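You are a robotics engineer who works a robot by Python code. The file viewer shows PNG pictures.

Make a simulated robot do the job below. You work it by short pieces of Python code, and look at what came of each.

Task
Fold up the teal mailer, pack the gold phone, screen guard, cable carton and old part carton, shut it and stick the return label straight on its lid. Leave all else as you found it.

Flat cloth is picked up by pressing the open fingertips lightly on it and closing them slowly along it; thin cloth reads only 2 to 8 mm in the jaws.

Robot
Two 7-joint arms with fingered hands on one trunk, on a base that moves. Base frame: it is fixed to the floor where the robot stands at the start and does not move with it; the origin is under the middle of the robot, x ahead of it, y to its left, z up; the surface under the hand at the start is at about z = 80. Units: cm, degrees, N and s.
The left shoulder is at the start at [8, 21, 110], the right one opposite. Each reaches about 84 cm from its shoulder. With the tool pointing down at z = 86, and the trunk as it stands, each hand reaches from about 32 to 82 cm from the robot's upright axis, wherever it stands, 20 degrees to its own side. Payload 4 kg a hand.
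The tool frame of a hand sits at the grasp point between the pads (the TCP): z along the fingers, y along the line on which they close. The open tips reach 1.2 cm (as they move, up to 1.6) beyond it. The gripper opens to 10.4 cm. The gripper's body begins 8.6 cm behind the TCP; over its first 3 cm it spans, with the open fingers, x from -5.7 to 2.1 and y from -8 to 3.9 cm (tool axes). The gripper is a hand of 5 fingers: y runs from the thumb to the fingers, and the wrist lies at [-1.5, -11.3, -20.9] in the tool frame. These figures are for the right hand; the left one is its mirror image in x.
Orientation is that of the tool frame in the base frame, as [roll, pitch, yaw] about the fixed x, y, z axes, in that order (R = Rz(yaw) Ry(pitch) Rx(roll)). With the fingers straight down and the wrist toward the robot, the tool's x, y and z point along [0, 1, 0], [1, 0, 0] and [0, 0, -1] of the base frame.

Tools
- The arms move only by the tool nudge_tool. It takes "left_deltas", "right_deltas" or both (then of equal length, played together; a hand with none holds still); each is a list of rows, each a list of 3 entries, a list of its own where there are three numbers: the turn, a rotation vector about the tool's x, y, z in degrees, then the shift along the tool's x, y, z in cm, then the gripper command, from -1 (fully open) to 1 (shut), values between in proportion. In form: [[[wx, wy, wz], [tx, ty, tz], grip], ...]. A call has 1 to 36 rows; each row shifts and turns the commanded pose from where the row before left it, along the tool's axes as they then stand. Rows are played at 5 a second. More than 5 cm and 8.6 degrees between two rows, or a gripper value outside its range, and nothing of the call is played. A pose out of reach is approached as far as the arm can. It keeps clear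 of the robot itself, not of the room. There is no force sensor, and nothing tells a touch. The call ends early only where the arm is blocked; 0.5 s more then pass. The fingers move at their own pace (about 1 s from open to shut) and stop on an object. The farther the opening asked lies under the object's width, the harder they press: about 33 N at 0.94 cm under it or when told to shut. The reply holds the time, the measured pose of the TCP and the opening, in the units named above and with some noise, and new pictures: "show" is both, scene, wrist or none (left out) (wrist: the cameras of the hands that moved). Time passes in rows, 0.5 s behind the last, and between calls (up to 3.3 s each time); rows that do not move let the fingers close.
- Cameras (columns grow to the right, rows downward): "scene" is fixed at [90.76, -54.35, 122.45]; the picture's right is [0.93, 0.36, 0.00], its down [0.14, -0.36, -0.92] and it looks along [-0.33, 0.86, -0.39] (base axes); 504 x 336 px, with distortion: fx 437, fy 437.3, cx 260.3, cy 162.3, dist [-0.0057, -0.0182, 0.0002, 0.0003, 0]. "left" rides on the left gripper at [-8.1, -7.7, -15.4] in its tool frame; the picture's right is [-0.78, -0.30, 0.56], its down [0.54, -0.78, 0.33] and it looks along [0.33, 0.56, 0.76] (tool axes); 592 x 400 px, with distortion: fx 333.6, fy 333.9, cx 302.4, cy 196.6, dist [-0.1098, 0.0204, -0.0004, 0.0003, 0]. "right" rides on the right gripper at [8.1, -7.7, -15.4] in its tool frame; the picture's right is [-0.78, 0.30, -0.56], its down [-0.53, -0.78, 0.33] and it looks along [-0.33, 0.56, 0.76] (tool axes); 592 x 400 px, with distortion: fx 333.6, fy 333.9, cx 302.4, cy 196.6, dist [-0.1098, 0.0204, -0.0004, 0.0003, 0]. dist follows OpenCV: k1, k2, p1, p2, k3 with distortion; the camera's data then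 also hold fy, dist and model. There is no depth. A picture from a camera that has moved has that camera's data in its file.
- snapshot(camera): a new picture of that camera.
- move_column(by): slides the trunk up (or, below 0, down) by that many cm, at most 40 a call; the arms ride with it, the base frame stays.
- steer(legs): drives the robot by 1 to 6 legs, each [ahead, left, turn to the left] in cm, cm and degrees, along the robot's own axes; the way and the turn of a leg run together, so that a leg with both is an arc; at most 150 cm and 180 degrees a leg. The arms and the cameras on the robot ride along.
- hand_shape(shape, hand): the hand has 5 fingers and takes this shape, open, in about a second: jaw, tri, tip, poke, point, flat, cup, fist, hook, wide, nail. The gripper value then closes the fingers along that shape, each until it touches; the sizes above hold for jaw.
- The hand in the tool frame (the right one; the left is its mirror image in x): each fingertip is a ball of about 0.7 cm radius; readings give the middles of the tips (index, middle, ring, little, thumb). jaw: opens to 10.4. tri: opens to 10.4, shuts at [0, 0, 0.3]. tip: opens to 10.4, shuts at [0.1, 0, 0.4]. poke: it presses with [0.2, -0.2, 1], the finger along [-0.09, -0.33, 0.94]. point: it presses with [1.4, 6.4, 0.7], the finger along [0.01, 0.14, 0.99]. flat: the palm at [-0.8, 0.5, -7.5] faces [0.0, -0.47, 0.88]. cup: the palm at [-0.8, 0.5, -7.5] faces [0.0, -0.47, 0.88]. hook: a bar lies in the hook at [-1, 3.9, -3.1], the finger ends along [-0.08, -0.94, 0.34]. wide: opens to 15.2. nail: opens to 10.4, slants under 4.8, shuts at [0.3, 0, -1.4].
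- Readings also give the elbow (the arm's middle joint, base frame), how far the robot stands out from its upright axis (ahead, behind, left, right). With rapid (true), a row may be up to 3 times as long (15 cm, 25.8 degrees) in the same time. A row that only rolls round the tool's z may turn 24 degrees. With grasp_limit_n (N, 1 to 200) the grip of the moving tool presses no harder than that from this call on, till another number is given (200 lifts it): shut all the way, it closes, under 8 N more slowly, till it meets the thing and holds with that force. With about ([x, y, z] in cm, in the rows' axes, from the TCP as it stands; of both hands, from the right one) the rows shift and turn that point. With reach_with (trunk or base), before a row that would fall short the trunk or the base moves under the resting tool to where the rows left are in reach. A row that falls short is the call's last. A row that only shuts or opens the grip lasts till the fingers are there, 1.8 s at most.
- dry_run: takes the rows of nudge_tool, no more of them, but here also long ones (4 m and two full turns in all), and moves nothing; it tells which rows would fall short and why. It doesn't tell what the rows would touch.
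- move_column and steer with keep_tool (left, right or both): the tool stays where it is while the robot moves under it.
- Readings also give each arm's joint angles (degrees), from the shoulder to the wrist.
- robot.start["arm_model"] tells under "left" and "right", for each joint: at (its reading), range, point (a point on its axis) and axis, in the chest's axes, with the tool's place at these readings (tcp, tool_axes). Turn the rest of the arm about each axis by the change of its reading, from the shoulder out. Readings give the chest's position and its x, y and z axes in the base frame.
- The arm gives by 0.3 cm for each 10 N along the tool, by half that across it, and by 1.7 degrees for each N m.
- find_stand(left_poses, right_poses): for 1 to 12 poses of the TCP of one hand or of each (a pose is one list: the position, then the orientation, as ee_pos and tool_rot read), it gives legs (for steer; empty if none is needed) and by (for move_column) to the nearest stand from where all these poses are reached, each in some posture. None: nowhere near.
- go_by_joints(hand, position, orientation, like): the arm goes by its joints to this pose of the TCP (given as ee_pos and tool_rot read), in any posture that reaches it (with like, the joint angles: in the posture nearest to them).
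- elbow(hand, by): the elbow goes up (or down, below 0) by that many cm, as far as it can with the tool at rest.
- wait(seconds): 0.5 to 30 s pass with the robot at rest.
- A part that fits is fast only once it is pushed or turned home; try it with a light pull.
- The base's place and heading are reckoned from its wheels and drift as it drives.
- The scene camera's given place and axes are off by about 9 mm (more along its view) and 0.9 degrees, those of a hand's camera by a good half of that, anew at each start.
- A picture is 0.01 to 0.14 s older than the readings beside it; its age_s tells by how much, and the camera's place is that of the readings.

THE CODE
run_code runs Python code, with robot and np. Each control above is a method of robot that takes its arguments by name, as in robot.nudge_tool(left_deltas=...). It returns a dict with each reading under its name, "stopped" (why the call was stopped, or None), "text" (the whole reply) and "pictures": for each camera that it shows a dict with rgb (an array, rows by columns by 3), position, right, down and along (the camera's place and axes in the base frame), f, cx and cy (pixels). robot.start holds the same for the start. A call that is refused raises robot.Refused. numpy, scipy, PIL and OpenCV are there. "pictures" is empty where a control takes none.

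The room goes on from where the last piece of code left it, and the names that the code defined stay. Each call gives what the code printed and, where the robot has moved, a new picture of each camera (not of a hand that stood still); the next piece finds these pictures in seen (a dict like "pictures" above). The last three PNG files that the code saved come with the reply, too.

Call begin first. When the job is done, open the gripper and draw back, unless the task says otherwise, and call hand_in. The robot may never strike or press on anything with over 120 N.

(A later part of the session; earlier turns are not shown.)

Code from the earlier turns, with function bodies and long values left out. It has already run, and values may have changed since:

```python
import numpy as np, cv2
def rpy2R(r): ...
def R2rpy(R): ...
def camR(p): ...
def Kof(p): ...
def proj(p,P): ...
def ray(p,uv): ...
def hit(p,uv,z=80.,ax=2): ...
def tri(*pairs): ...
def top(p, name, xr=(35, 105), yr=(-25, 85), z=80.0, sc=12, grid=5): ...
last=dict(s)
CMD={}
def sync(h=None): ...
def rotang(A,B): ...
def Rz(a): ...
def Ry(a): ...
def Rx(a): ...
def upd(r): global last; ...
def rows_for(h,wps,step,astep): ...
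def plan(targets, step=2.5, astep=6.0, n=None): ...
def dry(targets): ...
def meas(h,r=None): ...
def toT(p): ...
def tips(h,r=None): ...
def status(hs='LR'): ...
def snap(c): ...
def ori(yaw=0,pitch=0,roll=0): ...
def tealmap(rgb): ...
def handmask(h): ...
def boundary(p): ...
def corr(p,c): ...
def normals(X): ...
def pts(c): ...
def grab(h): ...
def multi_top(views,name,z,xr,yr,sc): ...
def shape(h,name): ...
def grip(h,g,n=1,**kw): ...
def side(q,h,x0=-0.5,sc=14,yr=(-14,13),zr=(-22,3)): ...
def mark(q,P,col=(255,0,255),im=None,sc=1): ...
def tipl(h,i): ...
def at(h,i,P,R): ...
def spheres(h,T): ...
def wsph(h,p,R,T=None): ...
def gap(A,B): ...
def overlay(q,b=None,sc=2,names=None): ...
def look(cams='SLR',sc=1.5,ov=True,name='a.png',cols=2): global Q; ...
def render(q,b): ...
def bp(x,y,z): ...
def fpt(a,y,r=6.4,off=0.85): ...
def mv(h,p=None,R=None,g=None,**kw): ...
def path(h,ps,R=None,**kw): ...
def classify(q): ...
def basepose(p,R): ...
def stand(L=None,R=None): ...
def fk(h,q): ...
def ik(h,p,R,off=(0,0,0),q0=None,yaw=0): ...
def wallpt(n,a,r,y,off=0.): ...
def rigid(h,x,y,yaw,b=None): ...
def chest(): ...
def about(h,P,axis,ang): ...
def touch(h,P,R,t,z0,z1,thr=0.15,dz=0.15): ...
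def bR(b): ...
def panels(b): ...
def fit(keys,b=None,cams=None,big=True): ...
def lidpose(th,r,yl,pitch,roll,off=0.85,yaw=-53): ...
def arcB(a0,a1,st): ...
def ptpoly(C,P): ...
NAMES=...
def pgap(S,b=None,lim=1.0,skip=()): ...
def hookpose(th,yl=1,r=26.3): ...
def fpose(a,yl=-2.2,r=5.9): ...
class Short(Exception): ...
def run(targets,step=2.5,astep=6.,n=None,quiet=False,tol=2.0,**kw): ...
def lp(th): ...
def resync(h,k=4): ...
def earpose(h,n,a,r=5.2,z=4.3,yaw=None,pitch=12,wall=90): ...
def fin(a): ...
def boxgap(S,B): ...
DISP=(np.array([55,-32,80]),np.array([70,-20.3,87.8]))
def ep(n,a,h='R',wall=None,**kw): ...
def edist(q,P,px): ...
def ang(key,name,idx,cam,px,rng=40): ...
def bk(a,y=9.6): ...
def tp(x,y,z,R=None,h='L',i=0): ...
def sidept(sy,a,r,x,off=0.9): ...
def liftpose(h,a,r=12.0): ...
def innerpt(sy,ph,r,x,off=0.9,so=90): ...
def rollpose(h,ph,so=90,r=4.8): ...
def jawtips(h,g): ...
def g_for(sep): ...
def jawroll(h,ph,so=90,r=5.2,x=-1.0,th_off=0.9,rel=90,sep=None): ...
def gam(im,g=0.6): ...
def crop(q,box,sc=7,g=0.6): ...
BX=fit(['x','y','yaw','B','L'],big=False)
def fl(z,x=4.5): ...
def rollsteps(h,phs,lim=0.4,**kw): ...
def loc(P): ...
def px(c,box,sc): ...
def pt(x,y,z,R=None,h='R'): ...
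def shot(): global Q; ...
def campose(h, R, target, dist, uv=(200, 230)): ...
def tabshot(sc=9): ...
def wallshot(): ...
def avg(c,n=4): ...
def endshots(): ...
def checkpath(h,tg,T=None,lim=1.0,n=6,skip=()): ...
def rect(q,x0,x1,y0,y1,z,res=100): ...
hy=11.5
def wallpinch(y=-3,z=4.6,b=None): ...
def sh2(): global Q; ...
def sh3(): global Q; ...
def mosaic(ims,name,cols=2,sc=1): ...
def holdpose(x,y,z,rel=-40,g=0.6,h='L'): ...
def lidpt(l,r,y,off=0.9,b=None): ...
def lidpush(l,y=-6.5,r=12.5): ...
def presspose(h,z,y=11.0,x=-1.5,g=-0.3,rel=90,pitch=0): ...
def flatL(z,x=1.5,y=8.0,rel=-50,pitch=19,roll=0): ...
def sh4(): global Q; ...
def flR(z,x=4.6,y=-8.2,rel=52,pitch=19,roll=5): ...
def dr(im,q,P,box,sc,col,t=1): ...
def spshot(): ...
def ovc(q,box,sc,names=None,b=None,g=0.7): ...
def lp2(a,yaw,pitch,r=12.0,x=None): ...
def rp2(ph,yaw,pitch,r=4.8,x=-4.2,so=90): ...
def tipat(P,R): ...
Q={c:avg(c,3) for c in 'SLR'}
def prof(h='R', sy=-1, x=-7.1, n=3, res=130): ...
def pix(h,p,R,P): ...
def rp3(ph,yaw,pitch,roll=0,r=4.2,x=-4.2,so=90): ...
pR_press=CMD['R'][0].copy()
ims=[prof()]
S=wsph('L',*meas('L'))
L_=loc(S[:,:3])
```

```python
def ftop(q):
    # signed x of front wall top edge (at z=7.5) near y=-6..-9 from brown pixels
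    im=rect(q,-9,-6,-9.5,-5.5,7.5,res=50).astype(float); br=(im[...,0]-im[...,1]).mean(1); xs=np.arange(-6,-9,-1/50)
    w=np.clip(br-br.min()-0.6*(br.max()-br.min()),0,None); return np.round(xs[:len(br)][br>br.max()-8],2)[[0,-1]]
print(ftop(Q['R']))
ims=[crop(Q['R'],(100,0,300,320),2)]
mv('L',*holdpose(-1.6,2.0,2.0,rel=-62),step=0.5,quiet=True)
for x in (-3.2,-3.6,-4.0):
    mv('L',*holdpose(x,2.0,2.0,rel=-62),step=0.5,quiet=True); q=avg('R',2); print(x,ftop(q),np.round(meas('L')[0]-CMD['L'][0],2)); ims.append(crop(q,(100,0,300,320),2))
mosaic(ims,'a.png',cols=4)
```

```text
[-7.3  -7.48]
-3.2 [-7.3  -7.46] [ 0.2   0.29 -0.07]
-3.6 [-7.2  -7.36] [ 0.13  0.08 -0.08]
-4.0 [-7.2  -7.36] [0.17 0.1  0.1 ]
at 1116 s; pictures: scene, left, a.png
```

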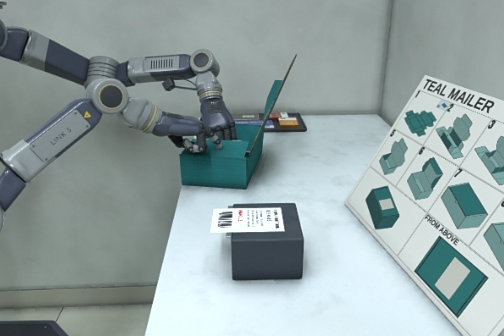

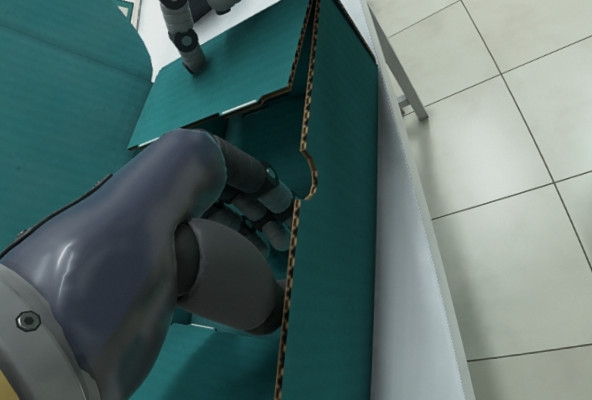

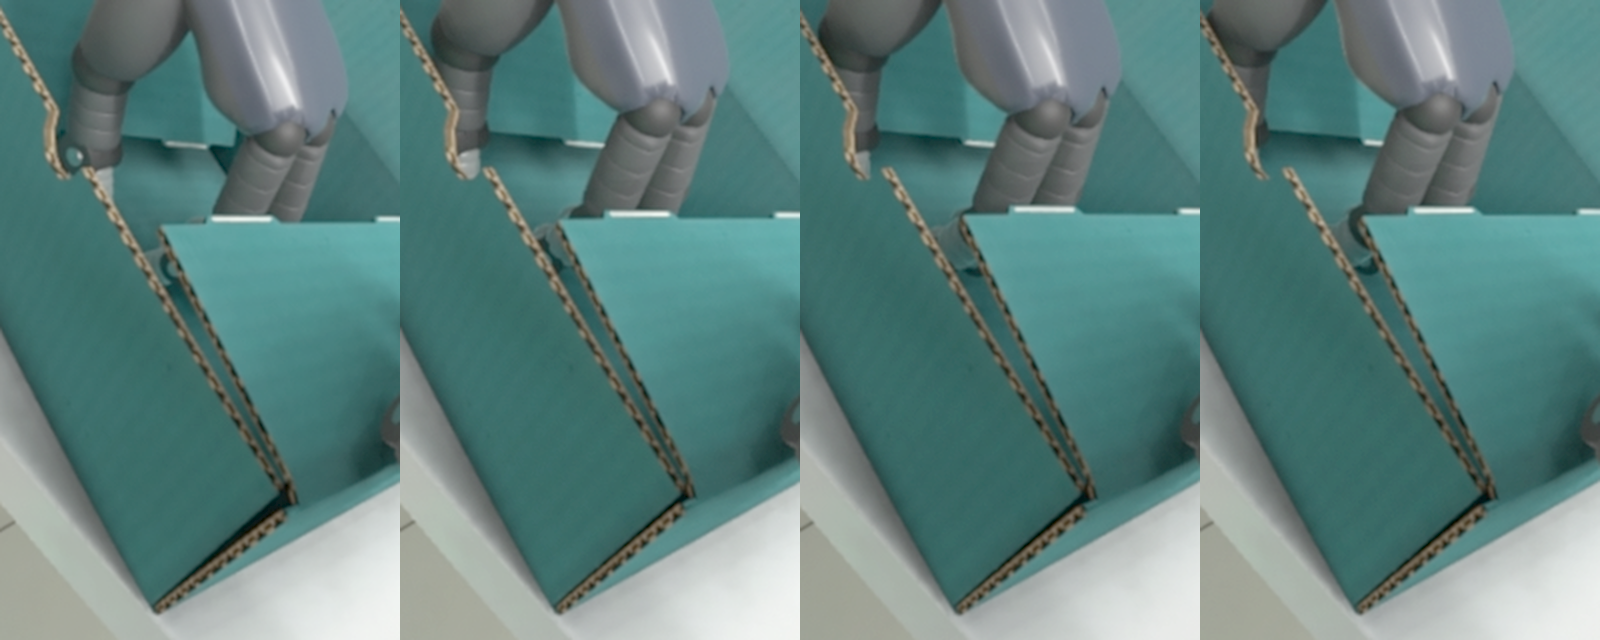

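```python
def track(q0,q1,uv,w=9,s=10):
    a=cv2.resize(q0['rgb'][uv[1]-w:uv[1]+w,uv[0]-w:uv[0]+w],None,fx=4,fy=4,interpolation=cv2.INTER_CUBIC)
    b=cv2.resize(q1['rgb'][uv[1]-w-s:uv[1]+w+s,uv[0]-w-s:uv[0]+w+s],None,fx=4,fy=4,interpolation=cv2.INTER_CUBIC)
    m=cv2.matchTemplate(b,a,cv2.TM_CCOEFF_NORMED); j,i=np.unravel_index(m.argmax(),m.shape); return (i/4-s,j/4-s,round(float(m.max()),2))
q0=q; ims=[]
for x in (-4.3,-4.6,-4.9):
    mv('L',*holdpose(x,2.0,2.0,rel=-62),step=0.5,quiet=True); q=avg('R',2)
    a=track(q0,q,(143,88),w=7); b_=track(q0,q,(181,302)); c=track(q0,q,(184,112),w=6)
    print(x,'top',a,'foot',b_,'inner tip',c,np.round(meas('L')[0]-CMD['L'][0],2)); ims.append(crop(q,(100,0,300,320),2))
    if a[0]-b_[0]<-3: break
mosaic(ims,'a.png',cols=4)
```

```text
-4.3 top (np.float64(0.0), np.float64(0.0), 1.0) foot (np.float64(0.0), np.float64(0.0), 1.0) inner tip (np.float64(-0.5), np.float64(0.75), 0.98) [ 0.14  0.02 -0.11]
-4.6 top (np.float64(-2.5), np.float64(0.5), 0.99) foot (np.float64(0.25), np.float64(0.75), 1.0) inner tip (np.float64(-1.25), np.float64(2.25), 0.97) [ 0.3   0.1  -0.02]
-4.9 top (np.float64(-7.5), np.float64(0.25), 0.99) foot (np.float64(0.0), np.float64(0.75), 1.0) inner tip (np.float64(-1.5), np.float64(2.0), 0.98) [ 0.2   0.16 -0.09]
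at 1118 s; pictures: scene, left, a.png
```

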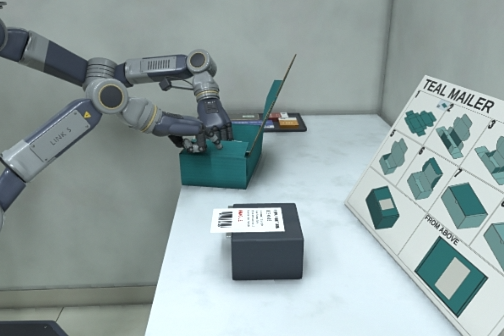

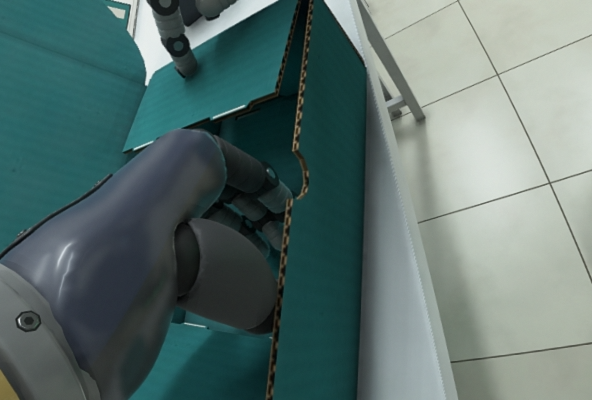

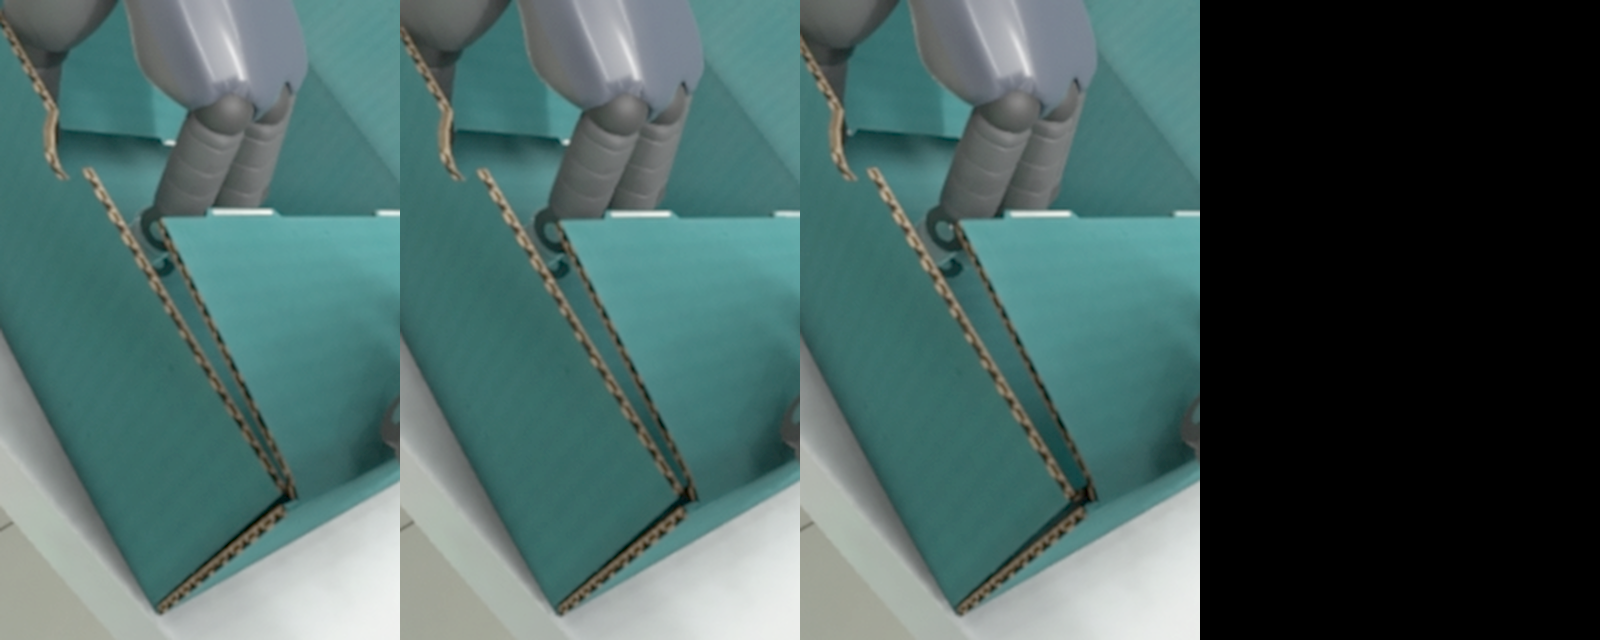

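```python
mv('L',*holdpose(-4.75,2.0,2.0,rel=-62),step=0.5,quiet=True)
ims=[prof()]
ey=Rz(BX['yaw'])@np.array([0,1.,0])
for dz,dy in ((0.7,0.15),(0.3,0.15),(0.0,0.15),(-0.35,0.1)):
    mv('R',pR_press+[0,0,dz]+dy*ey,step=0.3,quiet=True); print(np.round(meas('R')[0]-CMD['R'][0],2),loc(tips('R')[0]))
    ims.append(prof())
Q['L']=avg('L',3); ims.append(crop(Q['L'],(110,0,370,180),2.5))
mosaic(ims,'a.png',cols=3)
```

```text
[ 0.01 -0.13 -0.05] [ 0.9  -8.51  8.04]
[0.07 0.06 0.09] [ 0.9  -8.33  7.79]
[-0.09 -0.02  0.03] [ 0.8  -8.45  7.34]
[-0.02  0.03  0.34] [ 0.82 -8.5   7.44]
at 1122 s; pictures: scene, right, a.png
```

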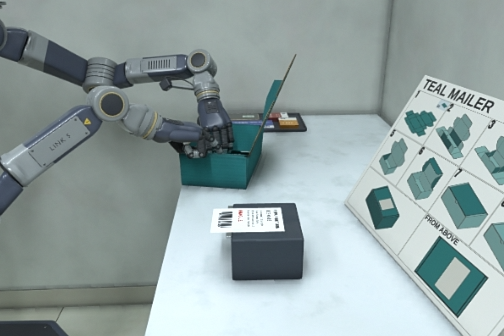

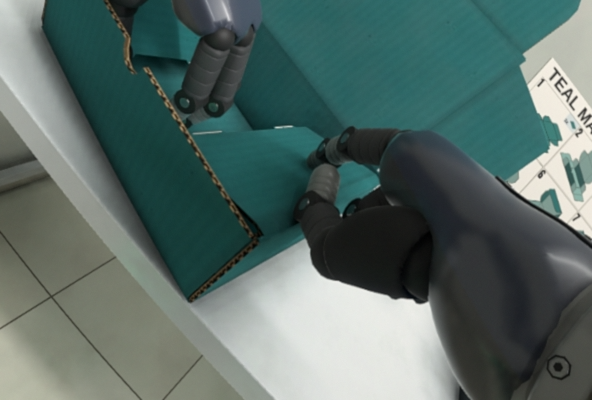

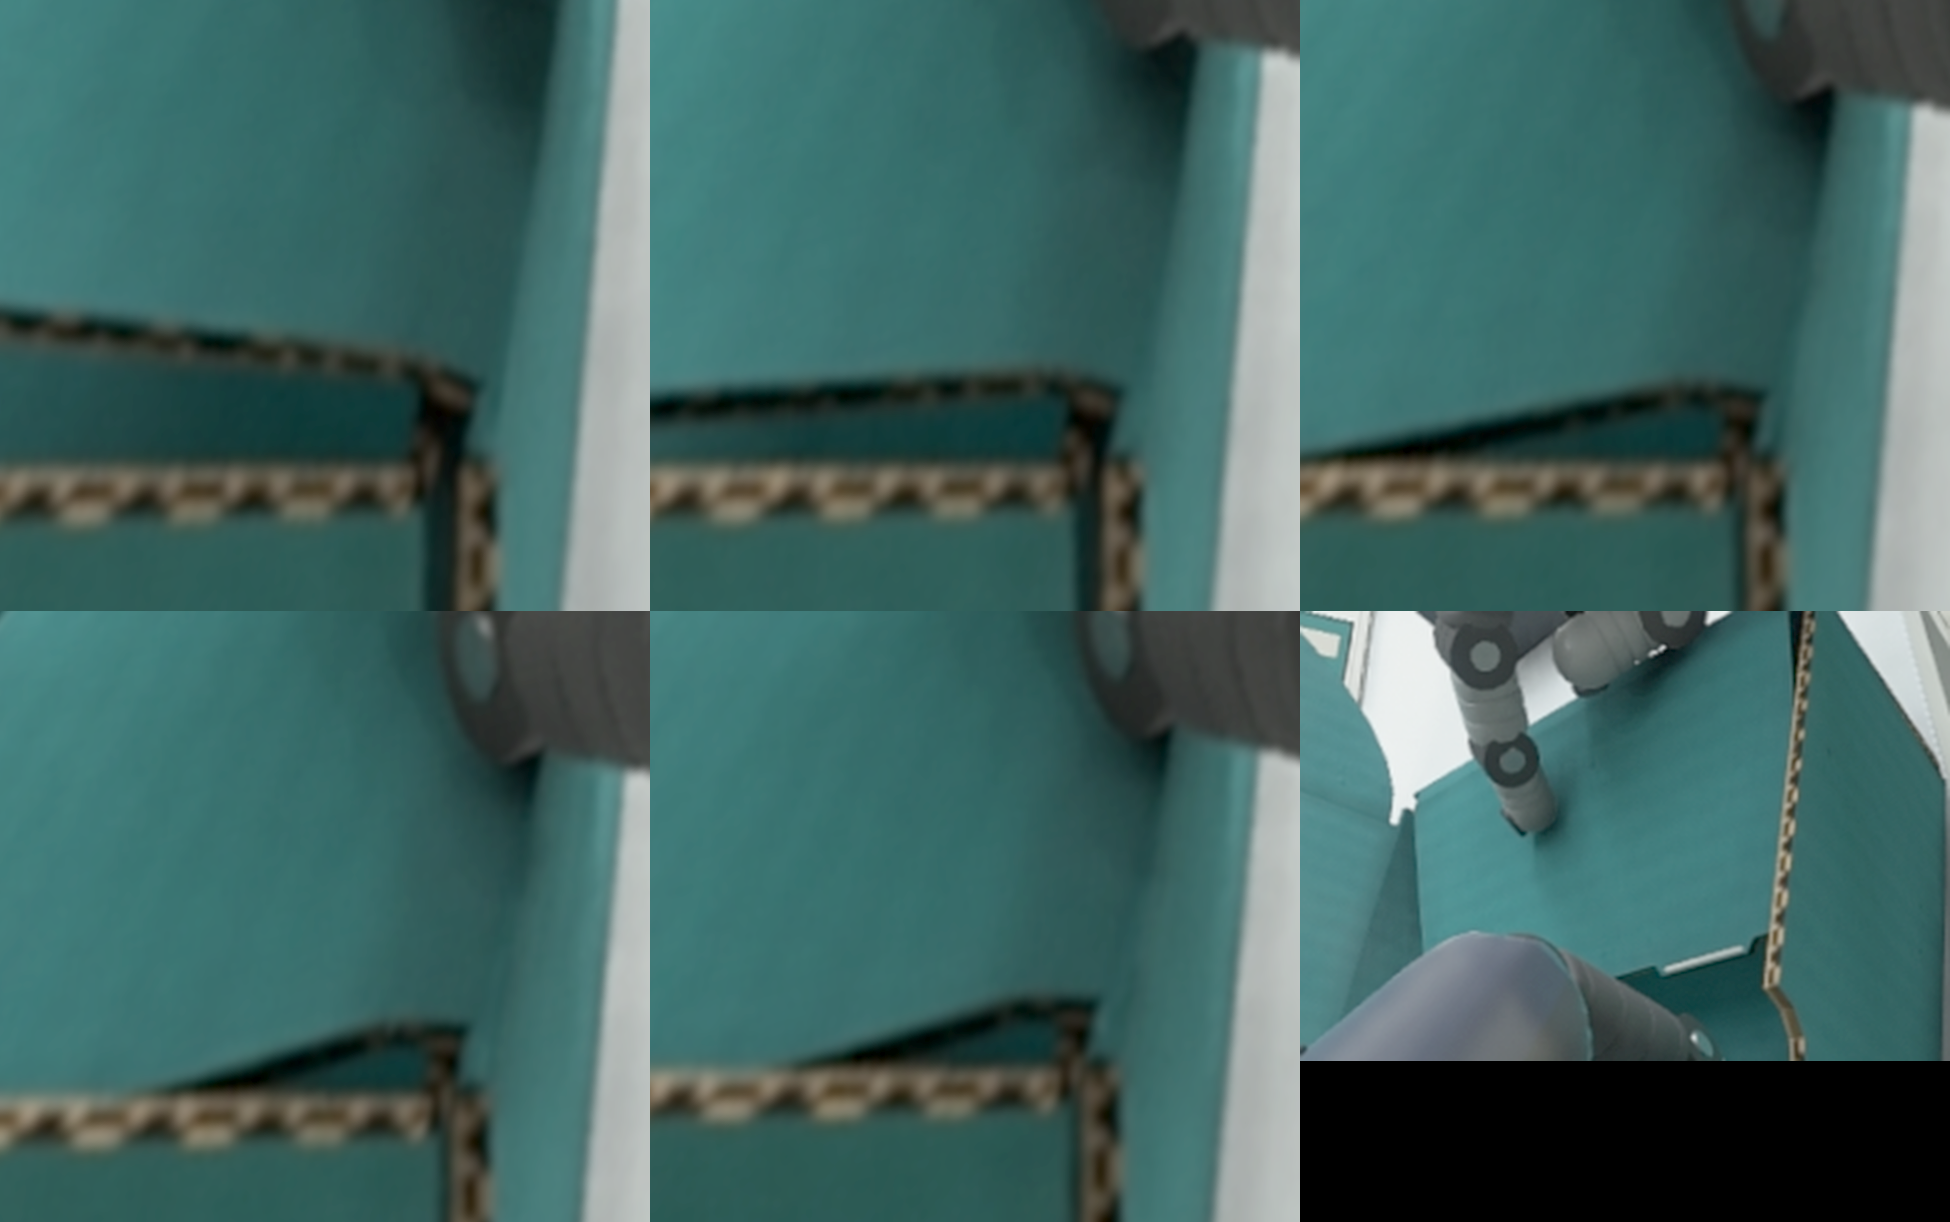

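```python
def inpt(sy,ph,r,x,P=88,off=0.85,so=90):
    a=np.radians(so); f=np.radians(ph); s=np.radians(P)
    y=hy+7.55*np.cos(a)+0.68*np.cos(a+s)+r*np.cos(a+f)+off*np.sin(a+f); z=7.55*np.sin(a)+0.68*np.sin(a+s)+r*np.sin(a+f)-off*np.cos(a+f)
    return bp(x,sy*y,z)
def rp4(ph,yaw,pitch,roll=0,r=3.0,x=0.8):
    R=ori(BX['yaw']+yaw,pitch,roll); return (inpt(-1,ph,r,x)-R@tipl('R',0),R,None)
SL_=wsph('L',*meas('L'))
print(loc(inpt(-1,108,2.3,0.8)),loc(tips('R')))
nt=[i for i,n in enumerate(NAMES) if n not in('ix5',)]
for ph in (115,130,145):
    res=[]
    for yaw in (10,20,35,50,70):
        for pitch in (-20,-10,0,10):
            for roll in (-20,-10,0,10):
                for r_ in (2.5,3.5):
                    p,R,_=rp4(ph,yaw,pitch,roll,r_); S=wsph('R',p,R)
                    g=pgap(S[nt],{**BX,'SR':90,'PR':88,'IR':ph-88},lim=3); m=min([v[0] for v in g.values()]+[3])
                    res.append((round(min(m,gap(S,SL_)[0]-1),1),m,yaw,pitch,roll,r_))
    res.sort(reverse=True); print(ph,res[:8])
for ph in (100,115,130,150,180):
    for r_,x in ((3.5,0),(5.2,0),(5.2,-2)):
        p,R,g=jawroll('R',ph,r=r_,x=x); S=wsph('R',p,R,jawtips('R',g))
        print(ph,r_,x,'g %.2f'%g,gap(S,SL_),pgap(S,{**BX,'SR':90,'PR':88,'IR':ph-88}),boxgap(S,DISP))
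```

```text
[ 0.8  -8.37  7.67] [[  0.82  -8.5    7.44]
 [ -4.53 -15.45  10.77]
 [ -3.94 -16.88  11.1 ]
 [ -3.38 -17.93  11.53]
 [ -2.35 -10.53   9.11]]
115 [(1.4, 1.4, 70, -20, -10, 3.5), (1.4, 1.4, 70, -20, -10, 2.5), (1.4, 1.4, 50, -20, -20, 3.5), (1.4, 1.4, 50, -20, -20, 2.5), (1.4, 1.4, 35, -20, -20, 3.5), (1.4, 1.4, 35, -20, -20, 2.5), (1.3, 1.3, 70, -10, 0, 3.5), (1.3, 1.3, 70, -10, 0, 2.5)]
130 [(1.3, 1.3, 70, -20, -10, 3.5), (1.3, 1.3, 70, -20, -10, 2.5), (1.3, 1.3, 70, -20, -20, 3.5), (1.3, 1.3, 70, -20, -20, 2.5), (1.3, 1.3, 50, -20, -10, 3.5), (1.3, 1.3, 50, -20, -10, 2.5), (1.3, 1.3, 50, -20, -20, 3.5), (1.3, 1.3, 50, -20, -20, 2.5)]
145 [(1.2, 1.2, 50, -20, -20, 2.5), (1.1, 1.1, 70, -20, -10, 2.5), (1.1, 1.1, 70, -20, -20, 2.5), (1.1, 1.1, 50, -20, -10, 2.5), (1.1, 1.1, 35, -10, -20, 2.5), (1.1, 1.1, 35, -20, -20, 3.5), (1.1, 1.1, 35, -20, -20, 2.5), (1.1, 1.1, 20, -10, -20, 2.5)]
100 3.5 0 g 0.17 (np.float64(3.7), (18, 9)) {'SR': (0.9, 'th5'), 'PR': (0.9, 'th5'), 'IR': (0.3, 'ix5')} (18.1, 'th2')
100 5.2 0 g -0.15 (np.float64(2.7), (20, 23)) {'SR': (0.7, 'th5'), 'PR': (0.7, 'th5'), 'IR': (0.3, 'ix5')} (18.5, 'th2')
100 5.2 -2 g -0.15 (np.float64(1.9), (18, 9)) {'SR': (0.7, 'th5'), 'PR': (0.7, 'th5'), 'IR': (0.3, 'ix5')} (19.2, 'th2')
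115 3.5 0 g 0.29 (np.float64(3.3), (18, 9)) {'SR': (0.2, 'th5'), 'PR': (0.2, 'th5'), 'IR': (0.2, 'ix5')} (18.3, 'th2')
115 5.2 0 g -0.01 (np.float64(2.1), (19, 23)) {'FR': (1.0, 'th5'), 'BR': (1.0, 'th5'), 'SR': (0.1, 'th5'), 'PR': (0.6, 'th4'), 'IR': (0.2, 'ix5')} (18.6, 'th2')
115 5.2 -2 g -0.01 (np.float64(1.4), (18, 9)) {'FR': (0.6, 'th5'), 'SR': (0.1, 'th5'), 'PR': (0.6, 'th4'), 'IR': (0.2, 'ix5')} (19.3, 'th2')
130 3.5 0 g 0.37 (np.float64(3.0), (18, 22)) {'FR': (0.8, 'th5'), 'BR': (0.9, 'th5'), 'SR': (0.0, 'th5'), 'PR': (0.6, 'th4'), 'IR': (0.1, 'ix5')} (18.2, 'th2')
130 5.2 0 g 0.12 (np.float64(1.8), (18, 23)) {'FR': (0.6, 'th5'), 'BR': (0.7, 'th5'), 'SR': (-0.0, 'th5'), 'PR': (0.8, 'th4'), 'IR': (0.1, 'ix5')} (18.1, 'fl1')
130 5.2 -2 g 0.12 (np.float64(1.1), (24, 22)) {'FR': (0.4, 'th5'), 'SR': (-0.0, 'th5'), 'PR': (0.8, 'th4'), 'IR': (0.1, 'ix5')} (18.6, 'fl1')
150 3.5 0 g 0.50 (np.float64(2.9), (18, 23)) {'FR': (0.7, 'th5'), 'BR': (0.8, 'th5'), 'SR': (0.1, 'th5'), 'PR': (1.0, 'th4'), 'IR': (0.0, 'ix5')} (17.3, 'fl1')
150 5.2 0 g 0.34 (np.float64(1.8), (18, 24)) {'FR': (0.6, 'th5'), 'BR': (0.6, 'th5'), 'SR': (0.0, 'th5'), 'IR': (0.0, 'ix5')} (16.7, 'fl2')
150 5.2 -2 g 0.34 (np.float64(1.2), (24, 23)) {'FR': (0.5, 'th5'), 'SR': (0.0, 'th5'), 'IR': (0.0, 'ix5')} (17.2, 'fl2')
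180 3.5 0 g 0.81 (np.float64(3.4), (24, 24)) {'FR': (0.1, 'ix5'), 'BR': (0.4, 'md5'), 'SR': (0.1, 'th5'), 'PR': (1.0, 'lt4'), 'IR': (-0.0, 'ix5')} (16.0, 'fl1')
180 5.2 0 g 0.81 (np.float64(3.0), (24, 24)) {'FR': (0.1, 'ix5'), 'BR': (0.4, 'md5'), 'SR': (0.1, 'th5'), 'IR': (-0.0, 'ix5')} (14.9, 'fl2')
180 5.2 -2 g 0.81 (np.float64(2.4), (24, 24)) {'FR': (0.2, 'ix5'), 'BR': (0.5, 'rg5'), 'SR': (0.1, 'th5'), 'IR': (-0.0, 'ix5')} (15.5, 'fl2')
at 1122 s; pictures: none, as the robot has not moved
```

```python
ims=[]
tg=[rp4(108,38,5,-5,2.3),rp4(116,42,-5,-8,2.4),rp4(126,45,-10,-10,2.5),rp4(136,45,-12,-12,2.5)]
print(dry({'R':tg}))
for t_ in tg:
    run({'R':[t_]},step=1.0,astep=4,quiet=True); print(np.round((meas('R')[0]-CMD['R'][0])@Rz(BX['yaw']),2),loc(tips('R')[0]),last['right_joint angles'])
    ims.append(prof())
Q['L']=avg('L',3); ims.append(crop(Q['L'],(110,0,370,180),2.5)); ims.append(Q['R']['rgb'])
mosaic(ims,'a.png',cols=3)
```

```text
every row is in reach
right fingertips at the last pose, as now bent (base frame): [[48.6, 27.4, 86.5], [46.5, 22.1, 93.9], [47.6, 21.3, 94.7], [48.6, 20.8, 95.4], [46.5, 25.8, 89.7]]
[ 0.02  0.07 -0.03] [ 0.79 -8.57  7.69] [-3.0, 46.2, -32.2, 83.3, 11.7, -80.7, 11.2]
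[-0.08 -0.03 -0.03] [ 0.79 -8.38  7.25] [-5.5, 54.9, -32.1, 73.8, 16.9, -88.5, 5.6]
[0.1  0.08 0.11] [ 0.92 -8.3   6.9 ] [-6.8, 59.0, -32.4, 68.1, 19.2, -91.0, 1.3]
[-0.03  0.13  0.18] [ 0.77 -8.36  6.55] [-7.6, 60.1, -33.5, 66.4, 18.3, -92.0, 0.7]
at 1126 s; pictures: scene, right, a.png
```

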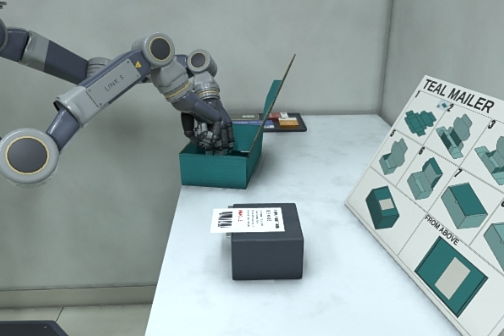

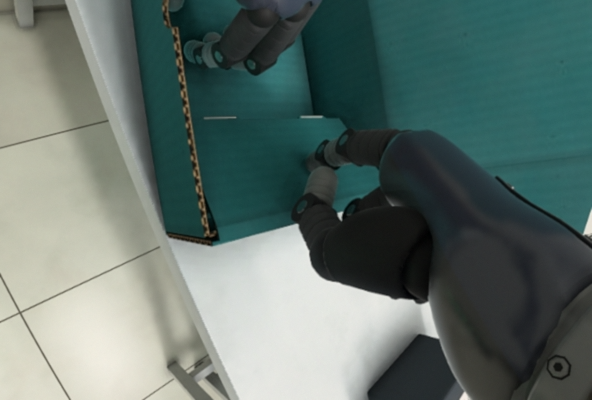

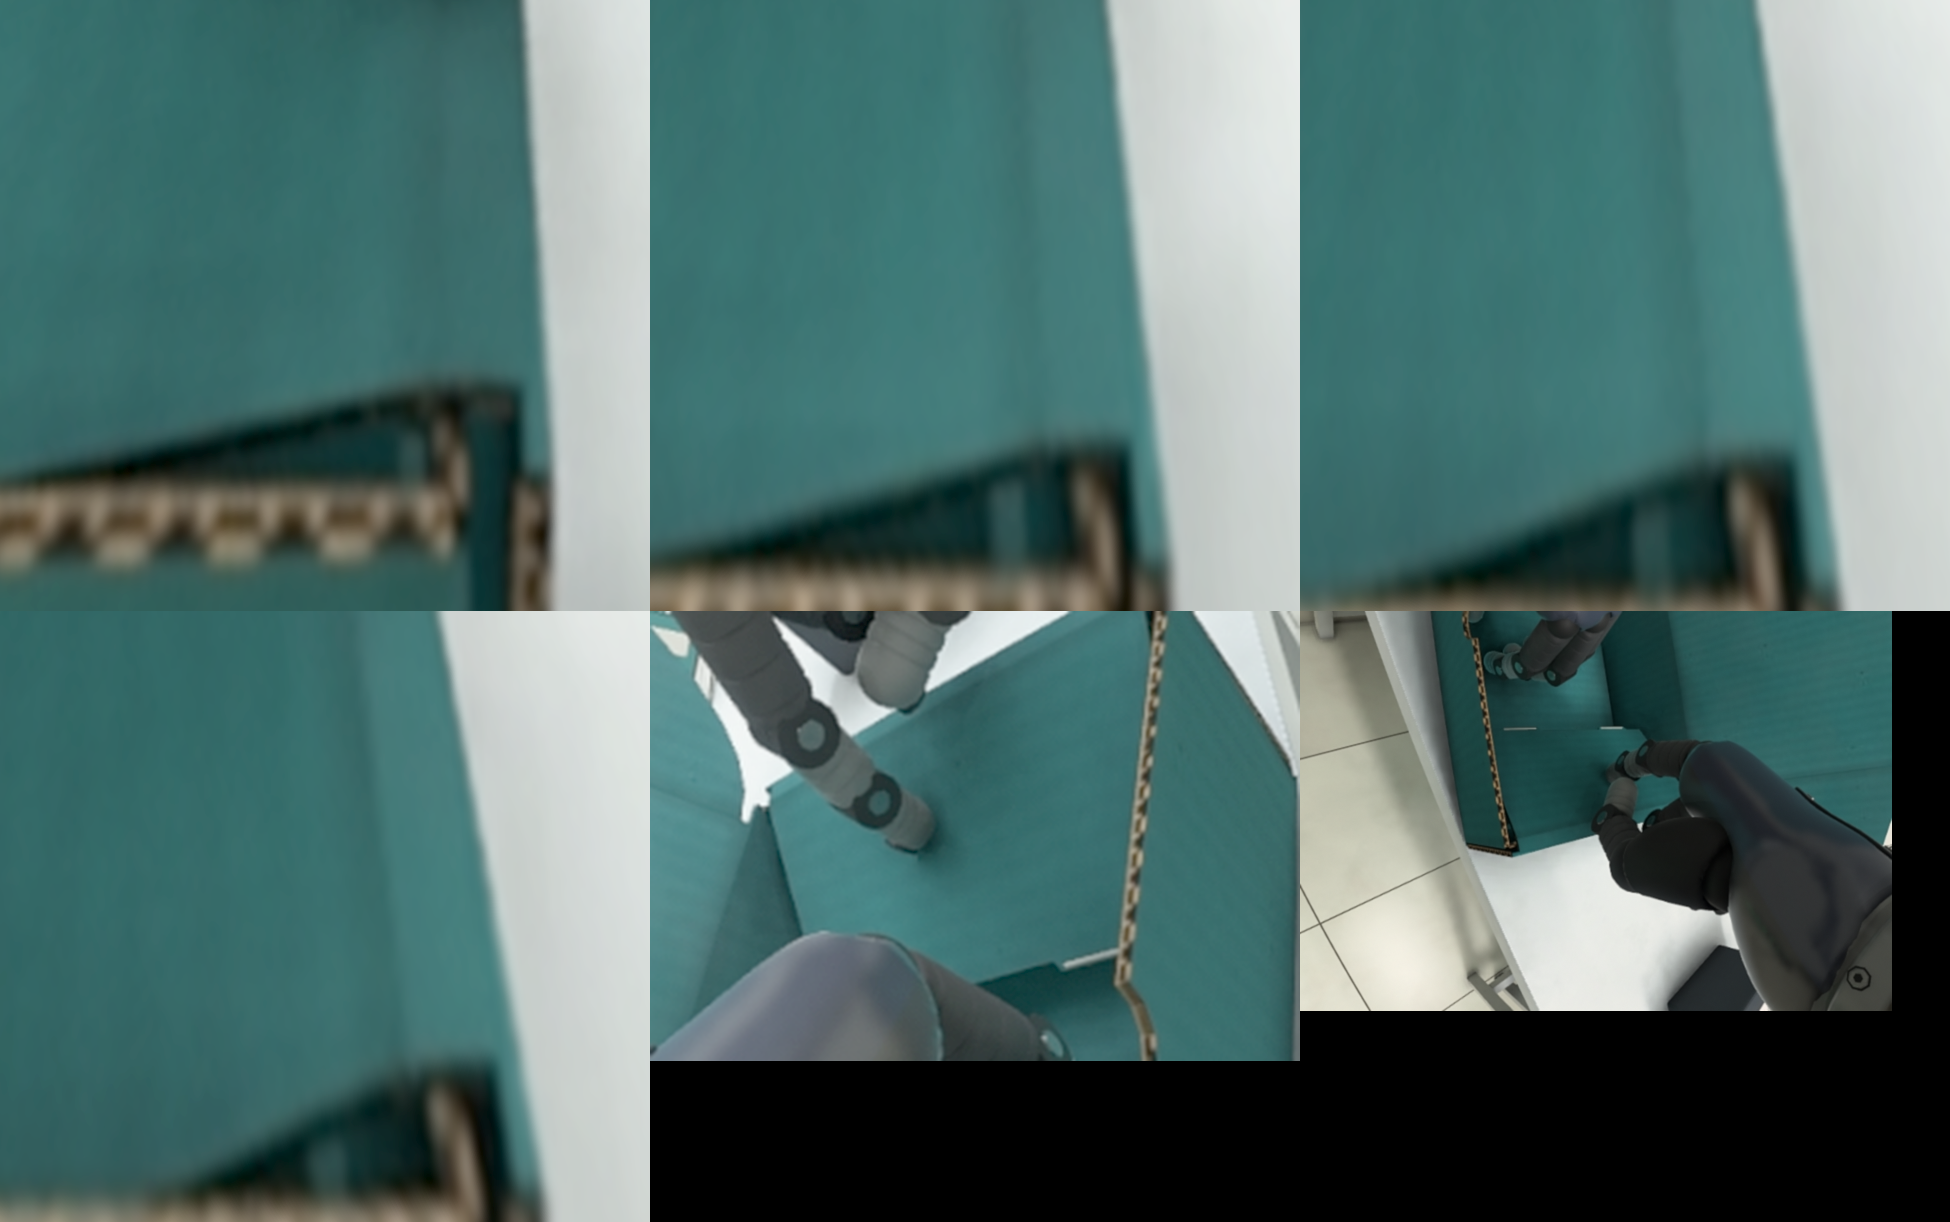

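```python
p=CMD['R'][0].copy()
run({'R':[(p+[0,0,1.5]+0.2*ey,None,None),(p+[0,0,4.5]-0.5*ey,None,None),(p+[0,0,10]-3*ey,None,None)]},step=0.7,quiet=True)
shape('R','jaw')
Q={c:avg(c,2) for c in 'SLR'}
b=fit(['x','y','yaw'],b={**BX,'F':88,'SR':85,'PR':70,'IR':25},big=False,cams='LR')
b=fit(['SR','IR','B','F'],b=b,big=True)
mosaic([overlay(Q[c],b,sc=1.6) if False else ovc(Q[c],(0,0,Q[c]['rgb'].shape[1],Q[c]['rgb'].shape[0]),1.6,b=b,g=0.85) for c in 'SLR'],'a.png')
```

```text
fit 5726 {'x': 56.2, 'y': 12.0, 'yaw': -10.6}
fit 6079 {'SR': 79.7, 'IR': 39.8, 'B': 82.4, 'F': 85.9}
at 1131 s; pictures: scene, right, a.png
```

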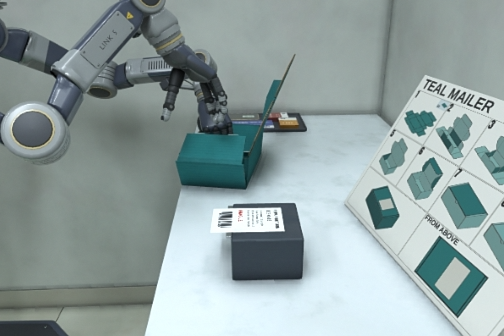

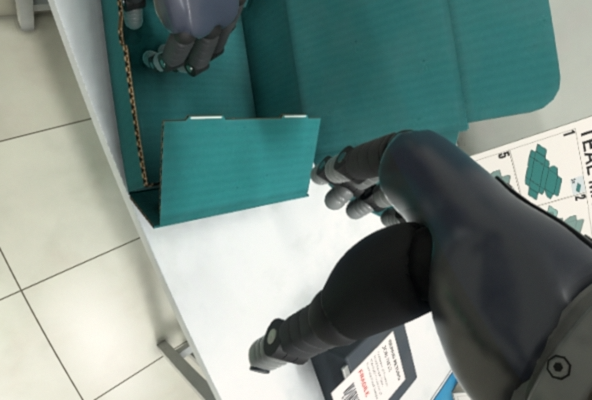

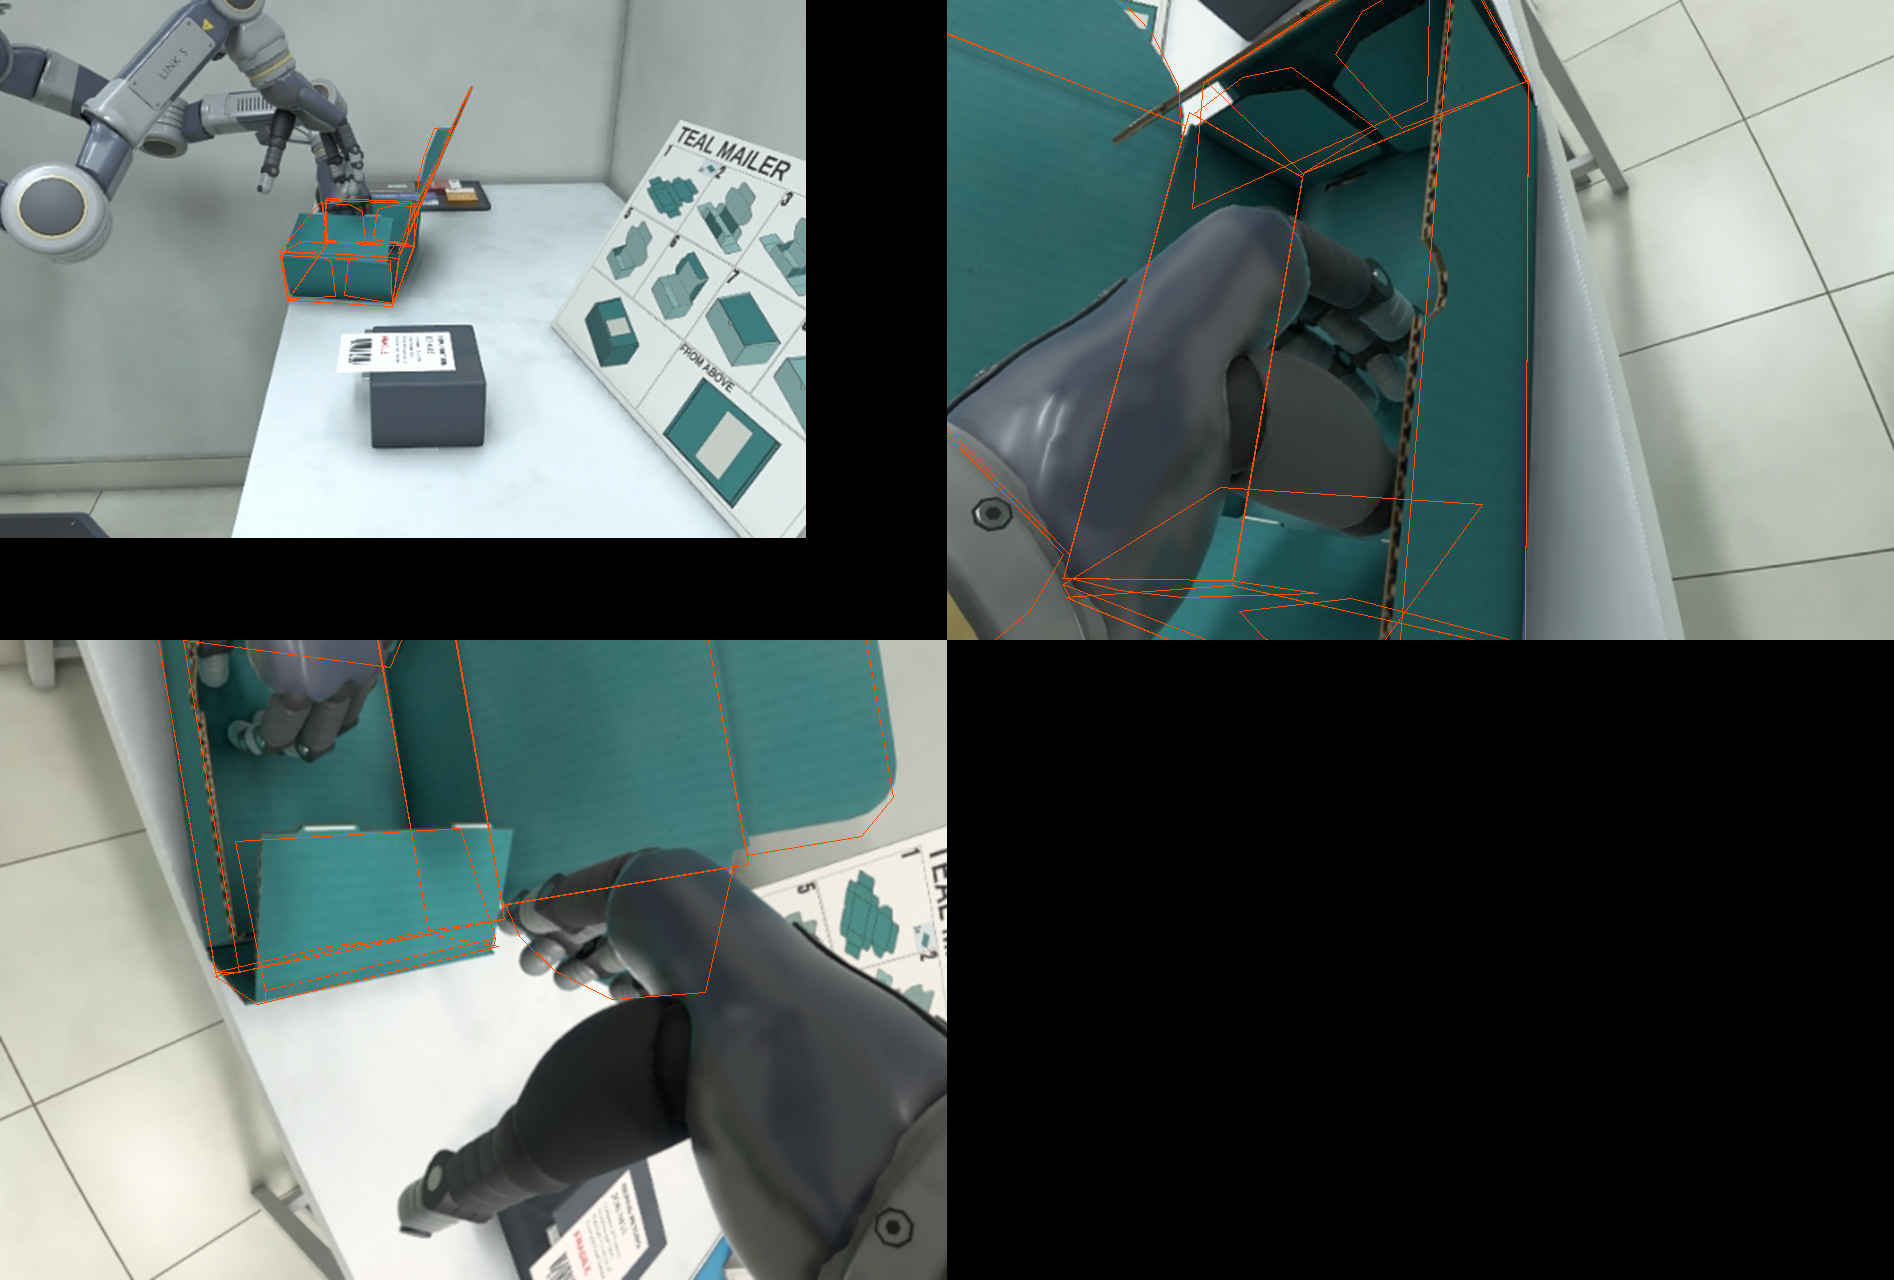

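```python
b=fit(['SR','IR'],b={**BX,'F':88,'SR':70,'PR':72,'IR':12},big=True)
b=fit(['x','y','yaw','SR','IR'],b=b,big=False)
def full(b,sc=1.6,name='a.png',cams='SLR'): mosaic([ovc(Q[c],(0,0,Q[c]['rgb'].shape[1],Q[c]['rgb'].shape[0]),sc,b=b,g=0.85) for c in cams],name)
full(b)
```

```text
fit 4752 {'SR': 68.5, 'IR': 12.4}
fit 3302 {'x': 56.4, 'y': 13.3, 'yaw': -11.9, 'SR': 69.2, 'IR': 12.5}
at 1131 s; pictures: a.png
```

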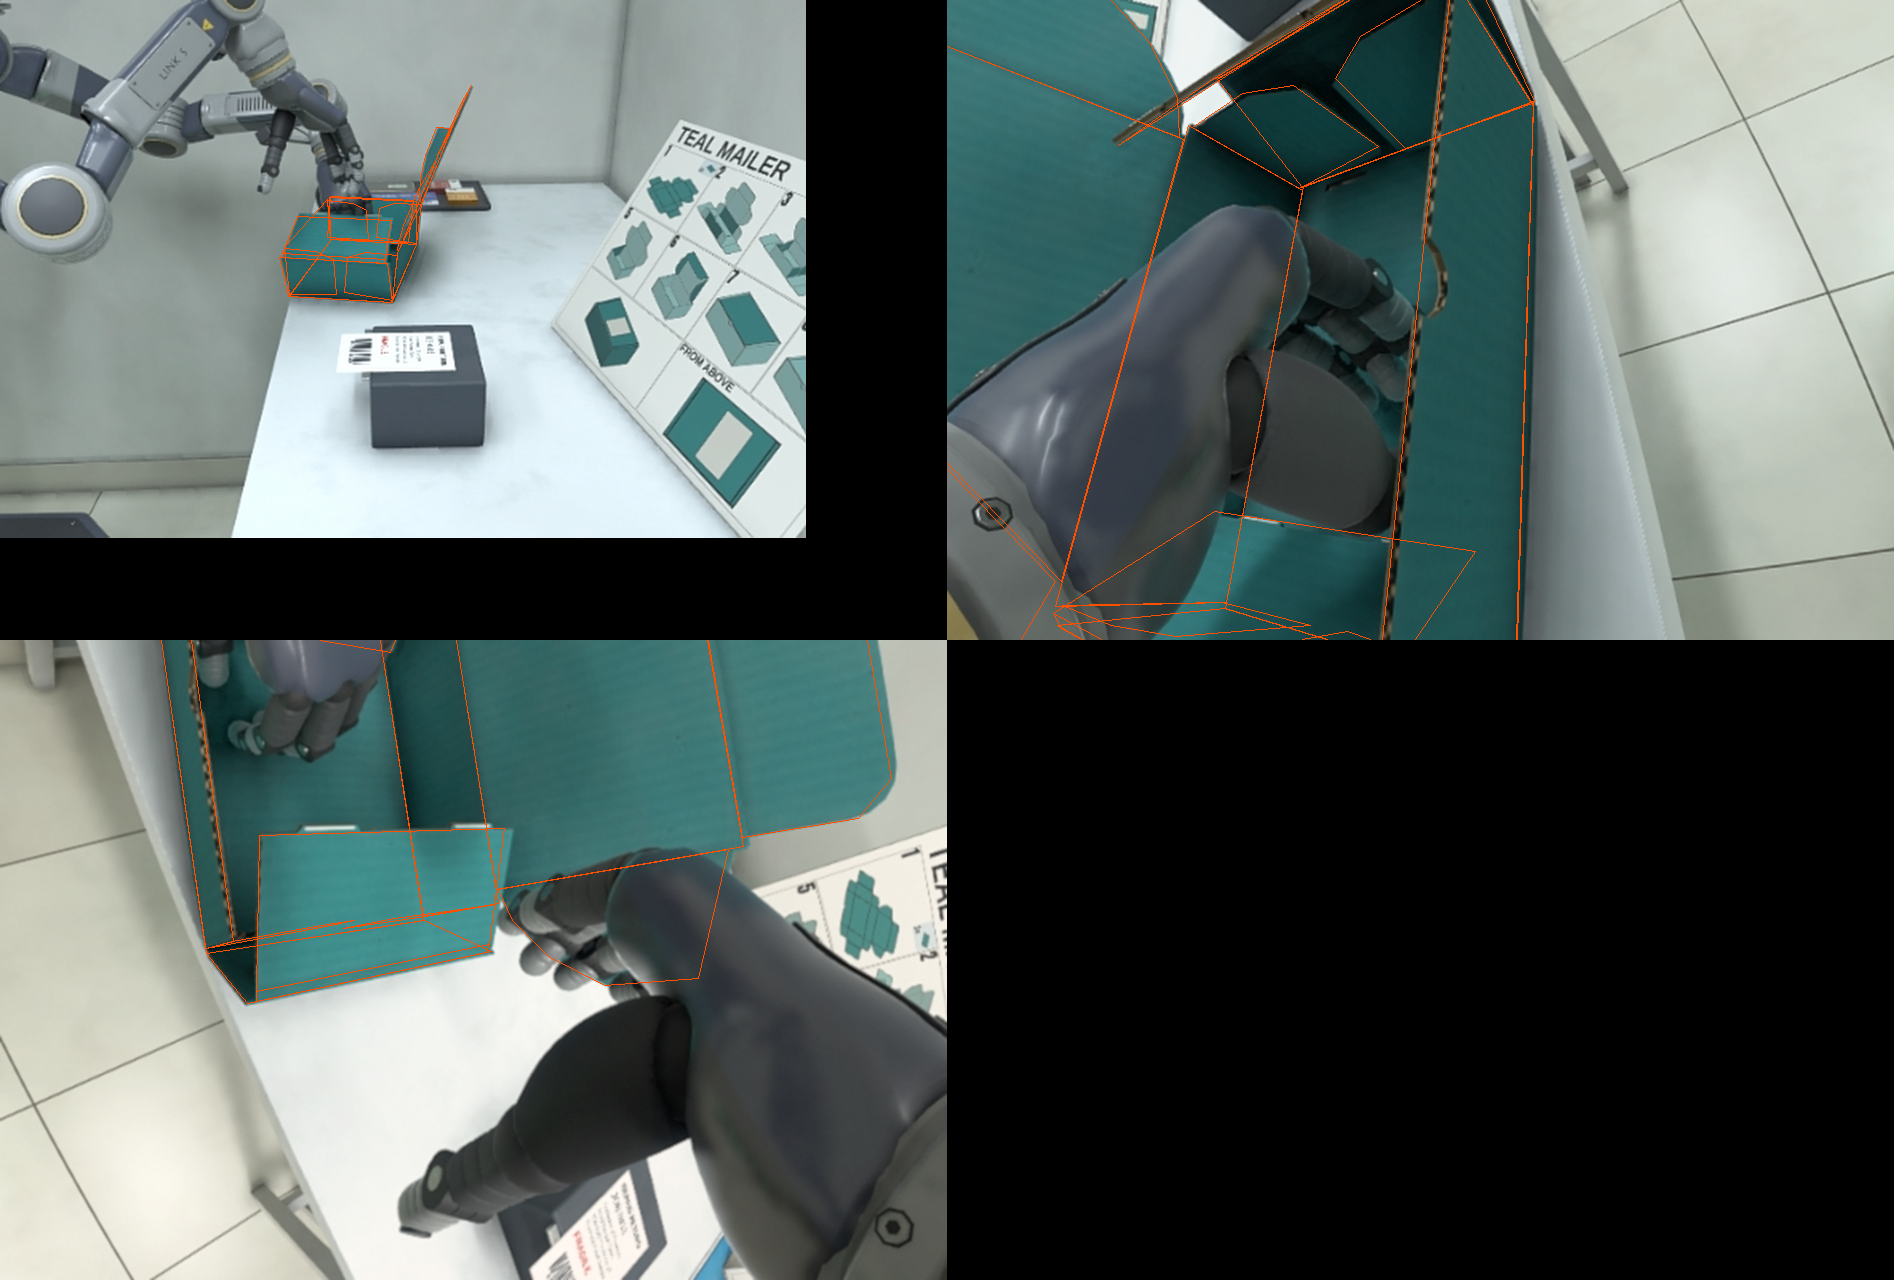

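```python
BX.update(b); BX['F']=89
q0=avg('L',2)
mv('L',CMD['L'][0]+[0,0,-0.85],step=0.3)
print(loc(tips('L')))
piv=tips('L')[[0,1,4]].mean(0)
ey=Rz(BX['yaw'])@np.array([0,1.,0]); ex=Rz(BX['yaw'])@np.array([1.,0,0])
q0=avg('R',2)
p,R=about('L',piv,ey,-3.0); mv('L',p,R,astep=1.0)
q=avg('R',2); print('top',track(q0,q,(144,184),w=7),'foot',track(q0,q,(131,192),w=6),'wall corner',track(q0,q,(157,224),w=7))
SL_=wsph('L',*meas('L'))
seq=[(70,69),(85,70),(95,78),(104,86),(112,90)]
tg=[jawroll('R',ph,so=so,r=4.8,x=0) for ph,so in seq]
tg=[(tg[0][0]+[0,0,3.5]-1.0*ey,tg[0][1],tg[0][2])]+tg
for (ph,so),(p,R,g) in zip([seq[0]]+seq,tg):
    S=wsph('R',p,R,jawtips('R',g)); print(ph,so,'g %.2f'%g,gap(S,SL_),pgap(S,{**BX,'SR':so,'PR':max(ph,85)-15,'IR':15}))
checkpath('R',tg[:1]); print(dry({'R':tg+[jawroll('R',180,r=5.2,x=0)]}))
```

```text
L pos [52.78 16.36 81.49] err [0.28 0.08 0.19] aerr 0.3 open 2.12 j [30, 64, -57, 52, 82, -78, -64] elb [21. 35. 98.]
[[-3.97  0.45  0.96]
 [-2.46  1.13  0.94]
 [-0.96  1.9   1.26]
 [ 0.56  2.4   2.6 ]
 [-5.13  3.94  1.03]]
L pos [52.72 16.4  81.67] err [0.22 0.11 0.4 ] aerr 0.3 open 2.07 j [32, 63, -59, 56, 82, -76, -64] elb [20. 36. 98.]
top (np.float64(-2.5), np.float64(0.25), 0.98) foot (np.float64(0.0), np.float64(-0.25), 1.0) wall corner (np.float64(0.25), np.float64(0.0), 1.0)
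70 69 g 0.46 (np.float64(10.7), (19, 9)) {}
70 69 g 0.46 (np.float64(8.0), (18, 9)) {}
85 70 g 0.26 (np.float64(6.8), (18, 9)) {'IR': (0.3, 'ix5')}
95 78 g 0.07 (np.float64(5.1), (18, 9)) {'IR': (0.3, 'ix5')}
104 86 g -0.00 (np.float64(3.5), (18, 9)) {'SR': (0.5, 'th5'), 'PR': (0.5, 'th5'), 'IR': (0.3, 'ix5')}
112 90 g 0.03 (np.float64(2.8), (18, 9)) {'SR': (0.3, 'th5'), 'PR': (0.4, 'th5'), 'IR': (0.3, 'ix5')}
{} minz 94.4 disp 15.3 tray 36.6 other 8.0 (0.0, [-4, 74, -16, 44, 49, -95, -53], [28.0, -20.0, 102.0], [53.0, -12.0, 116.0])
every row is in reach
right fingertips at the last pose, as now bent (base frame): [[46.5, 30.2, 82.5], [48.1, 30.6, 82.4], [49.7, 30.9, 82.8], [51.2, 30.8, 84.5], [49.6, 18.8, 82.6]]
at 1133 s; pictures: scene, right, left
```

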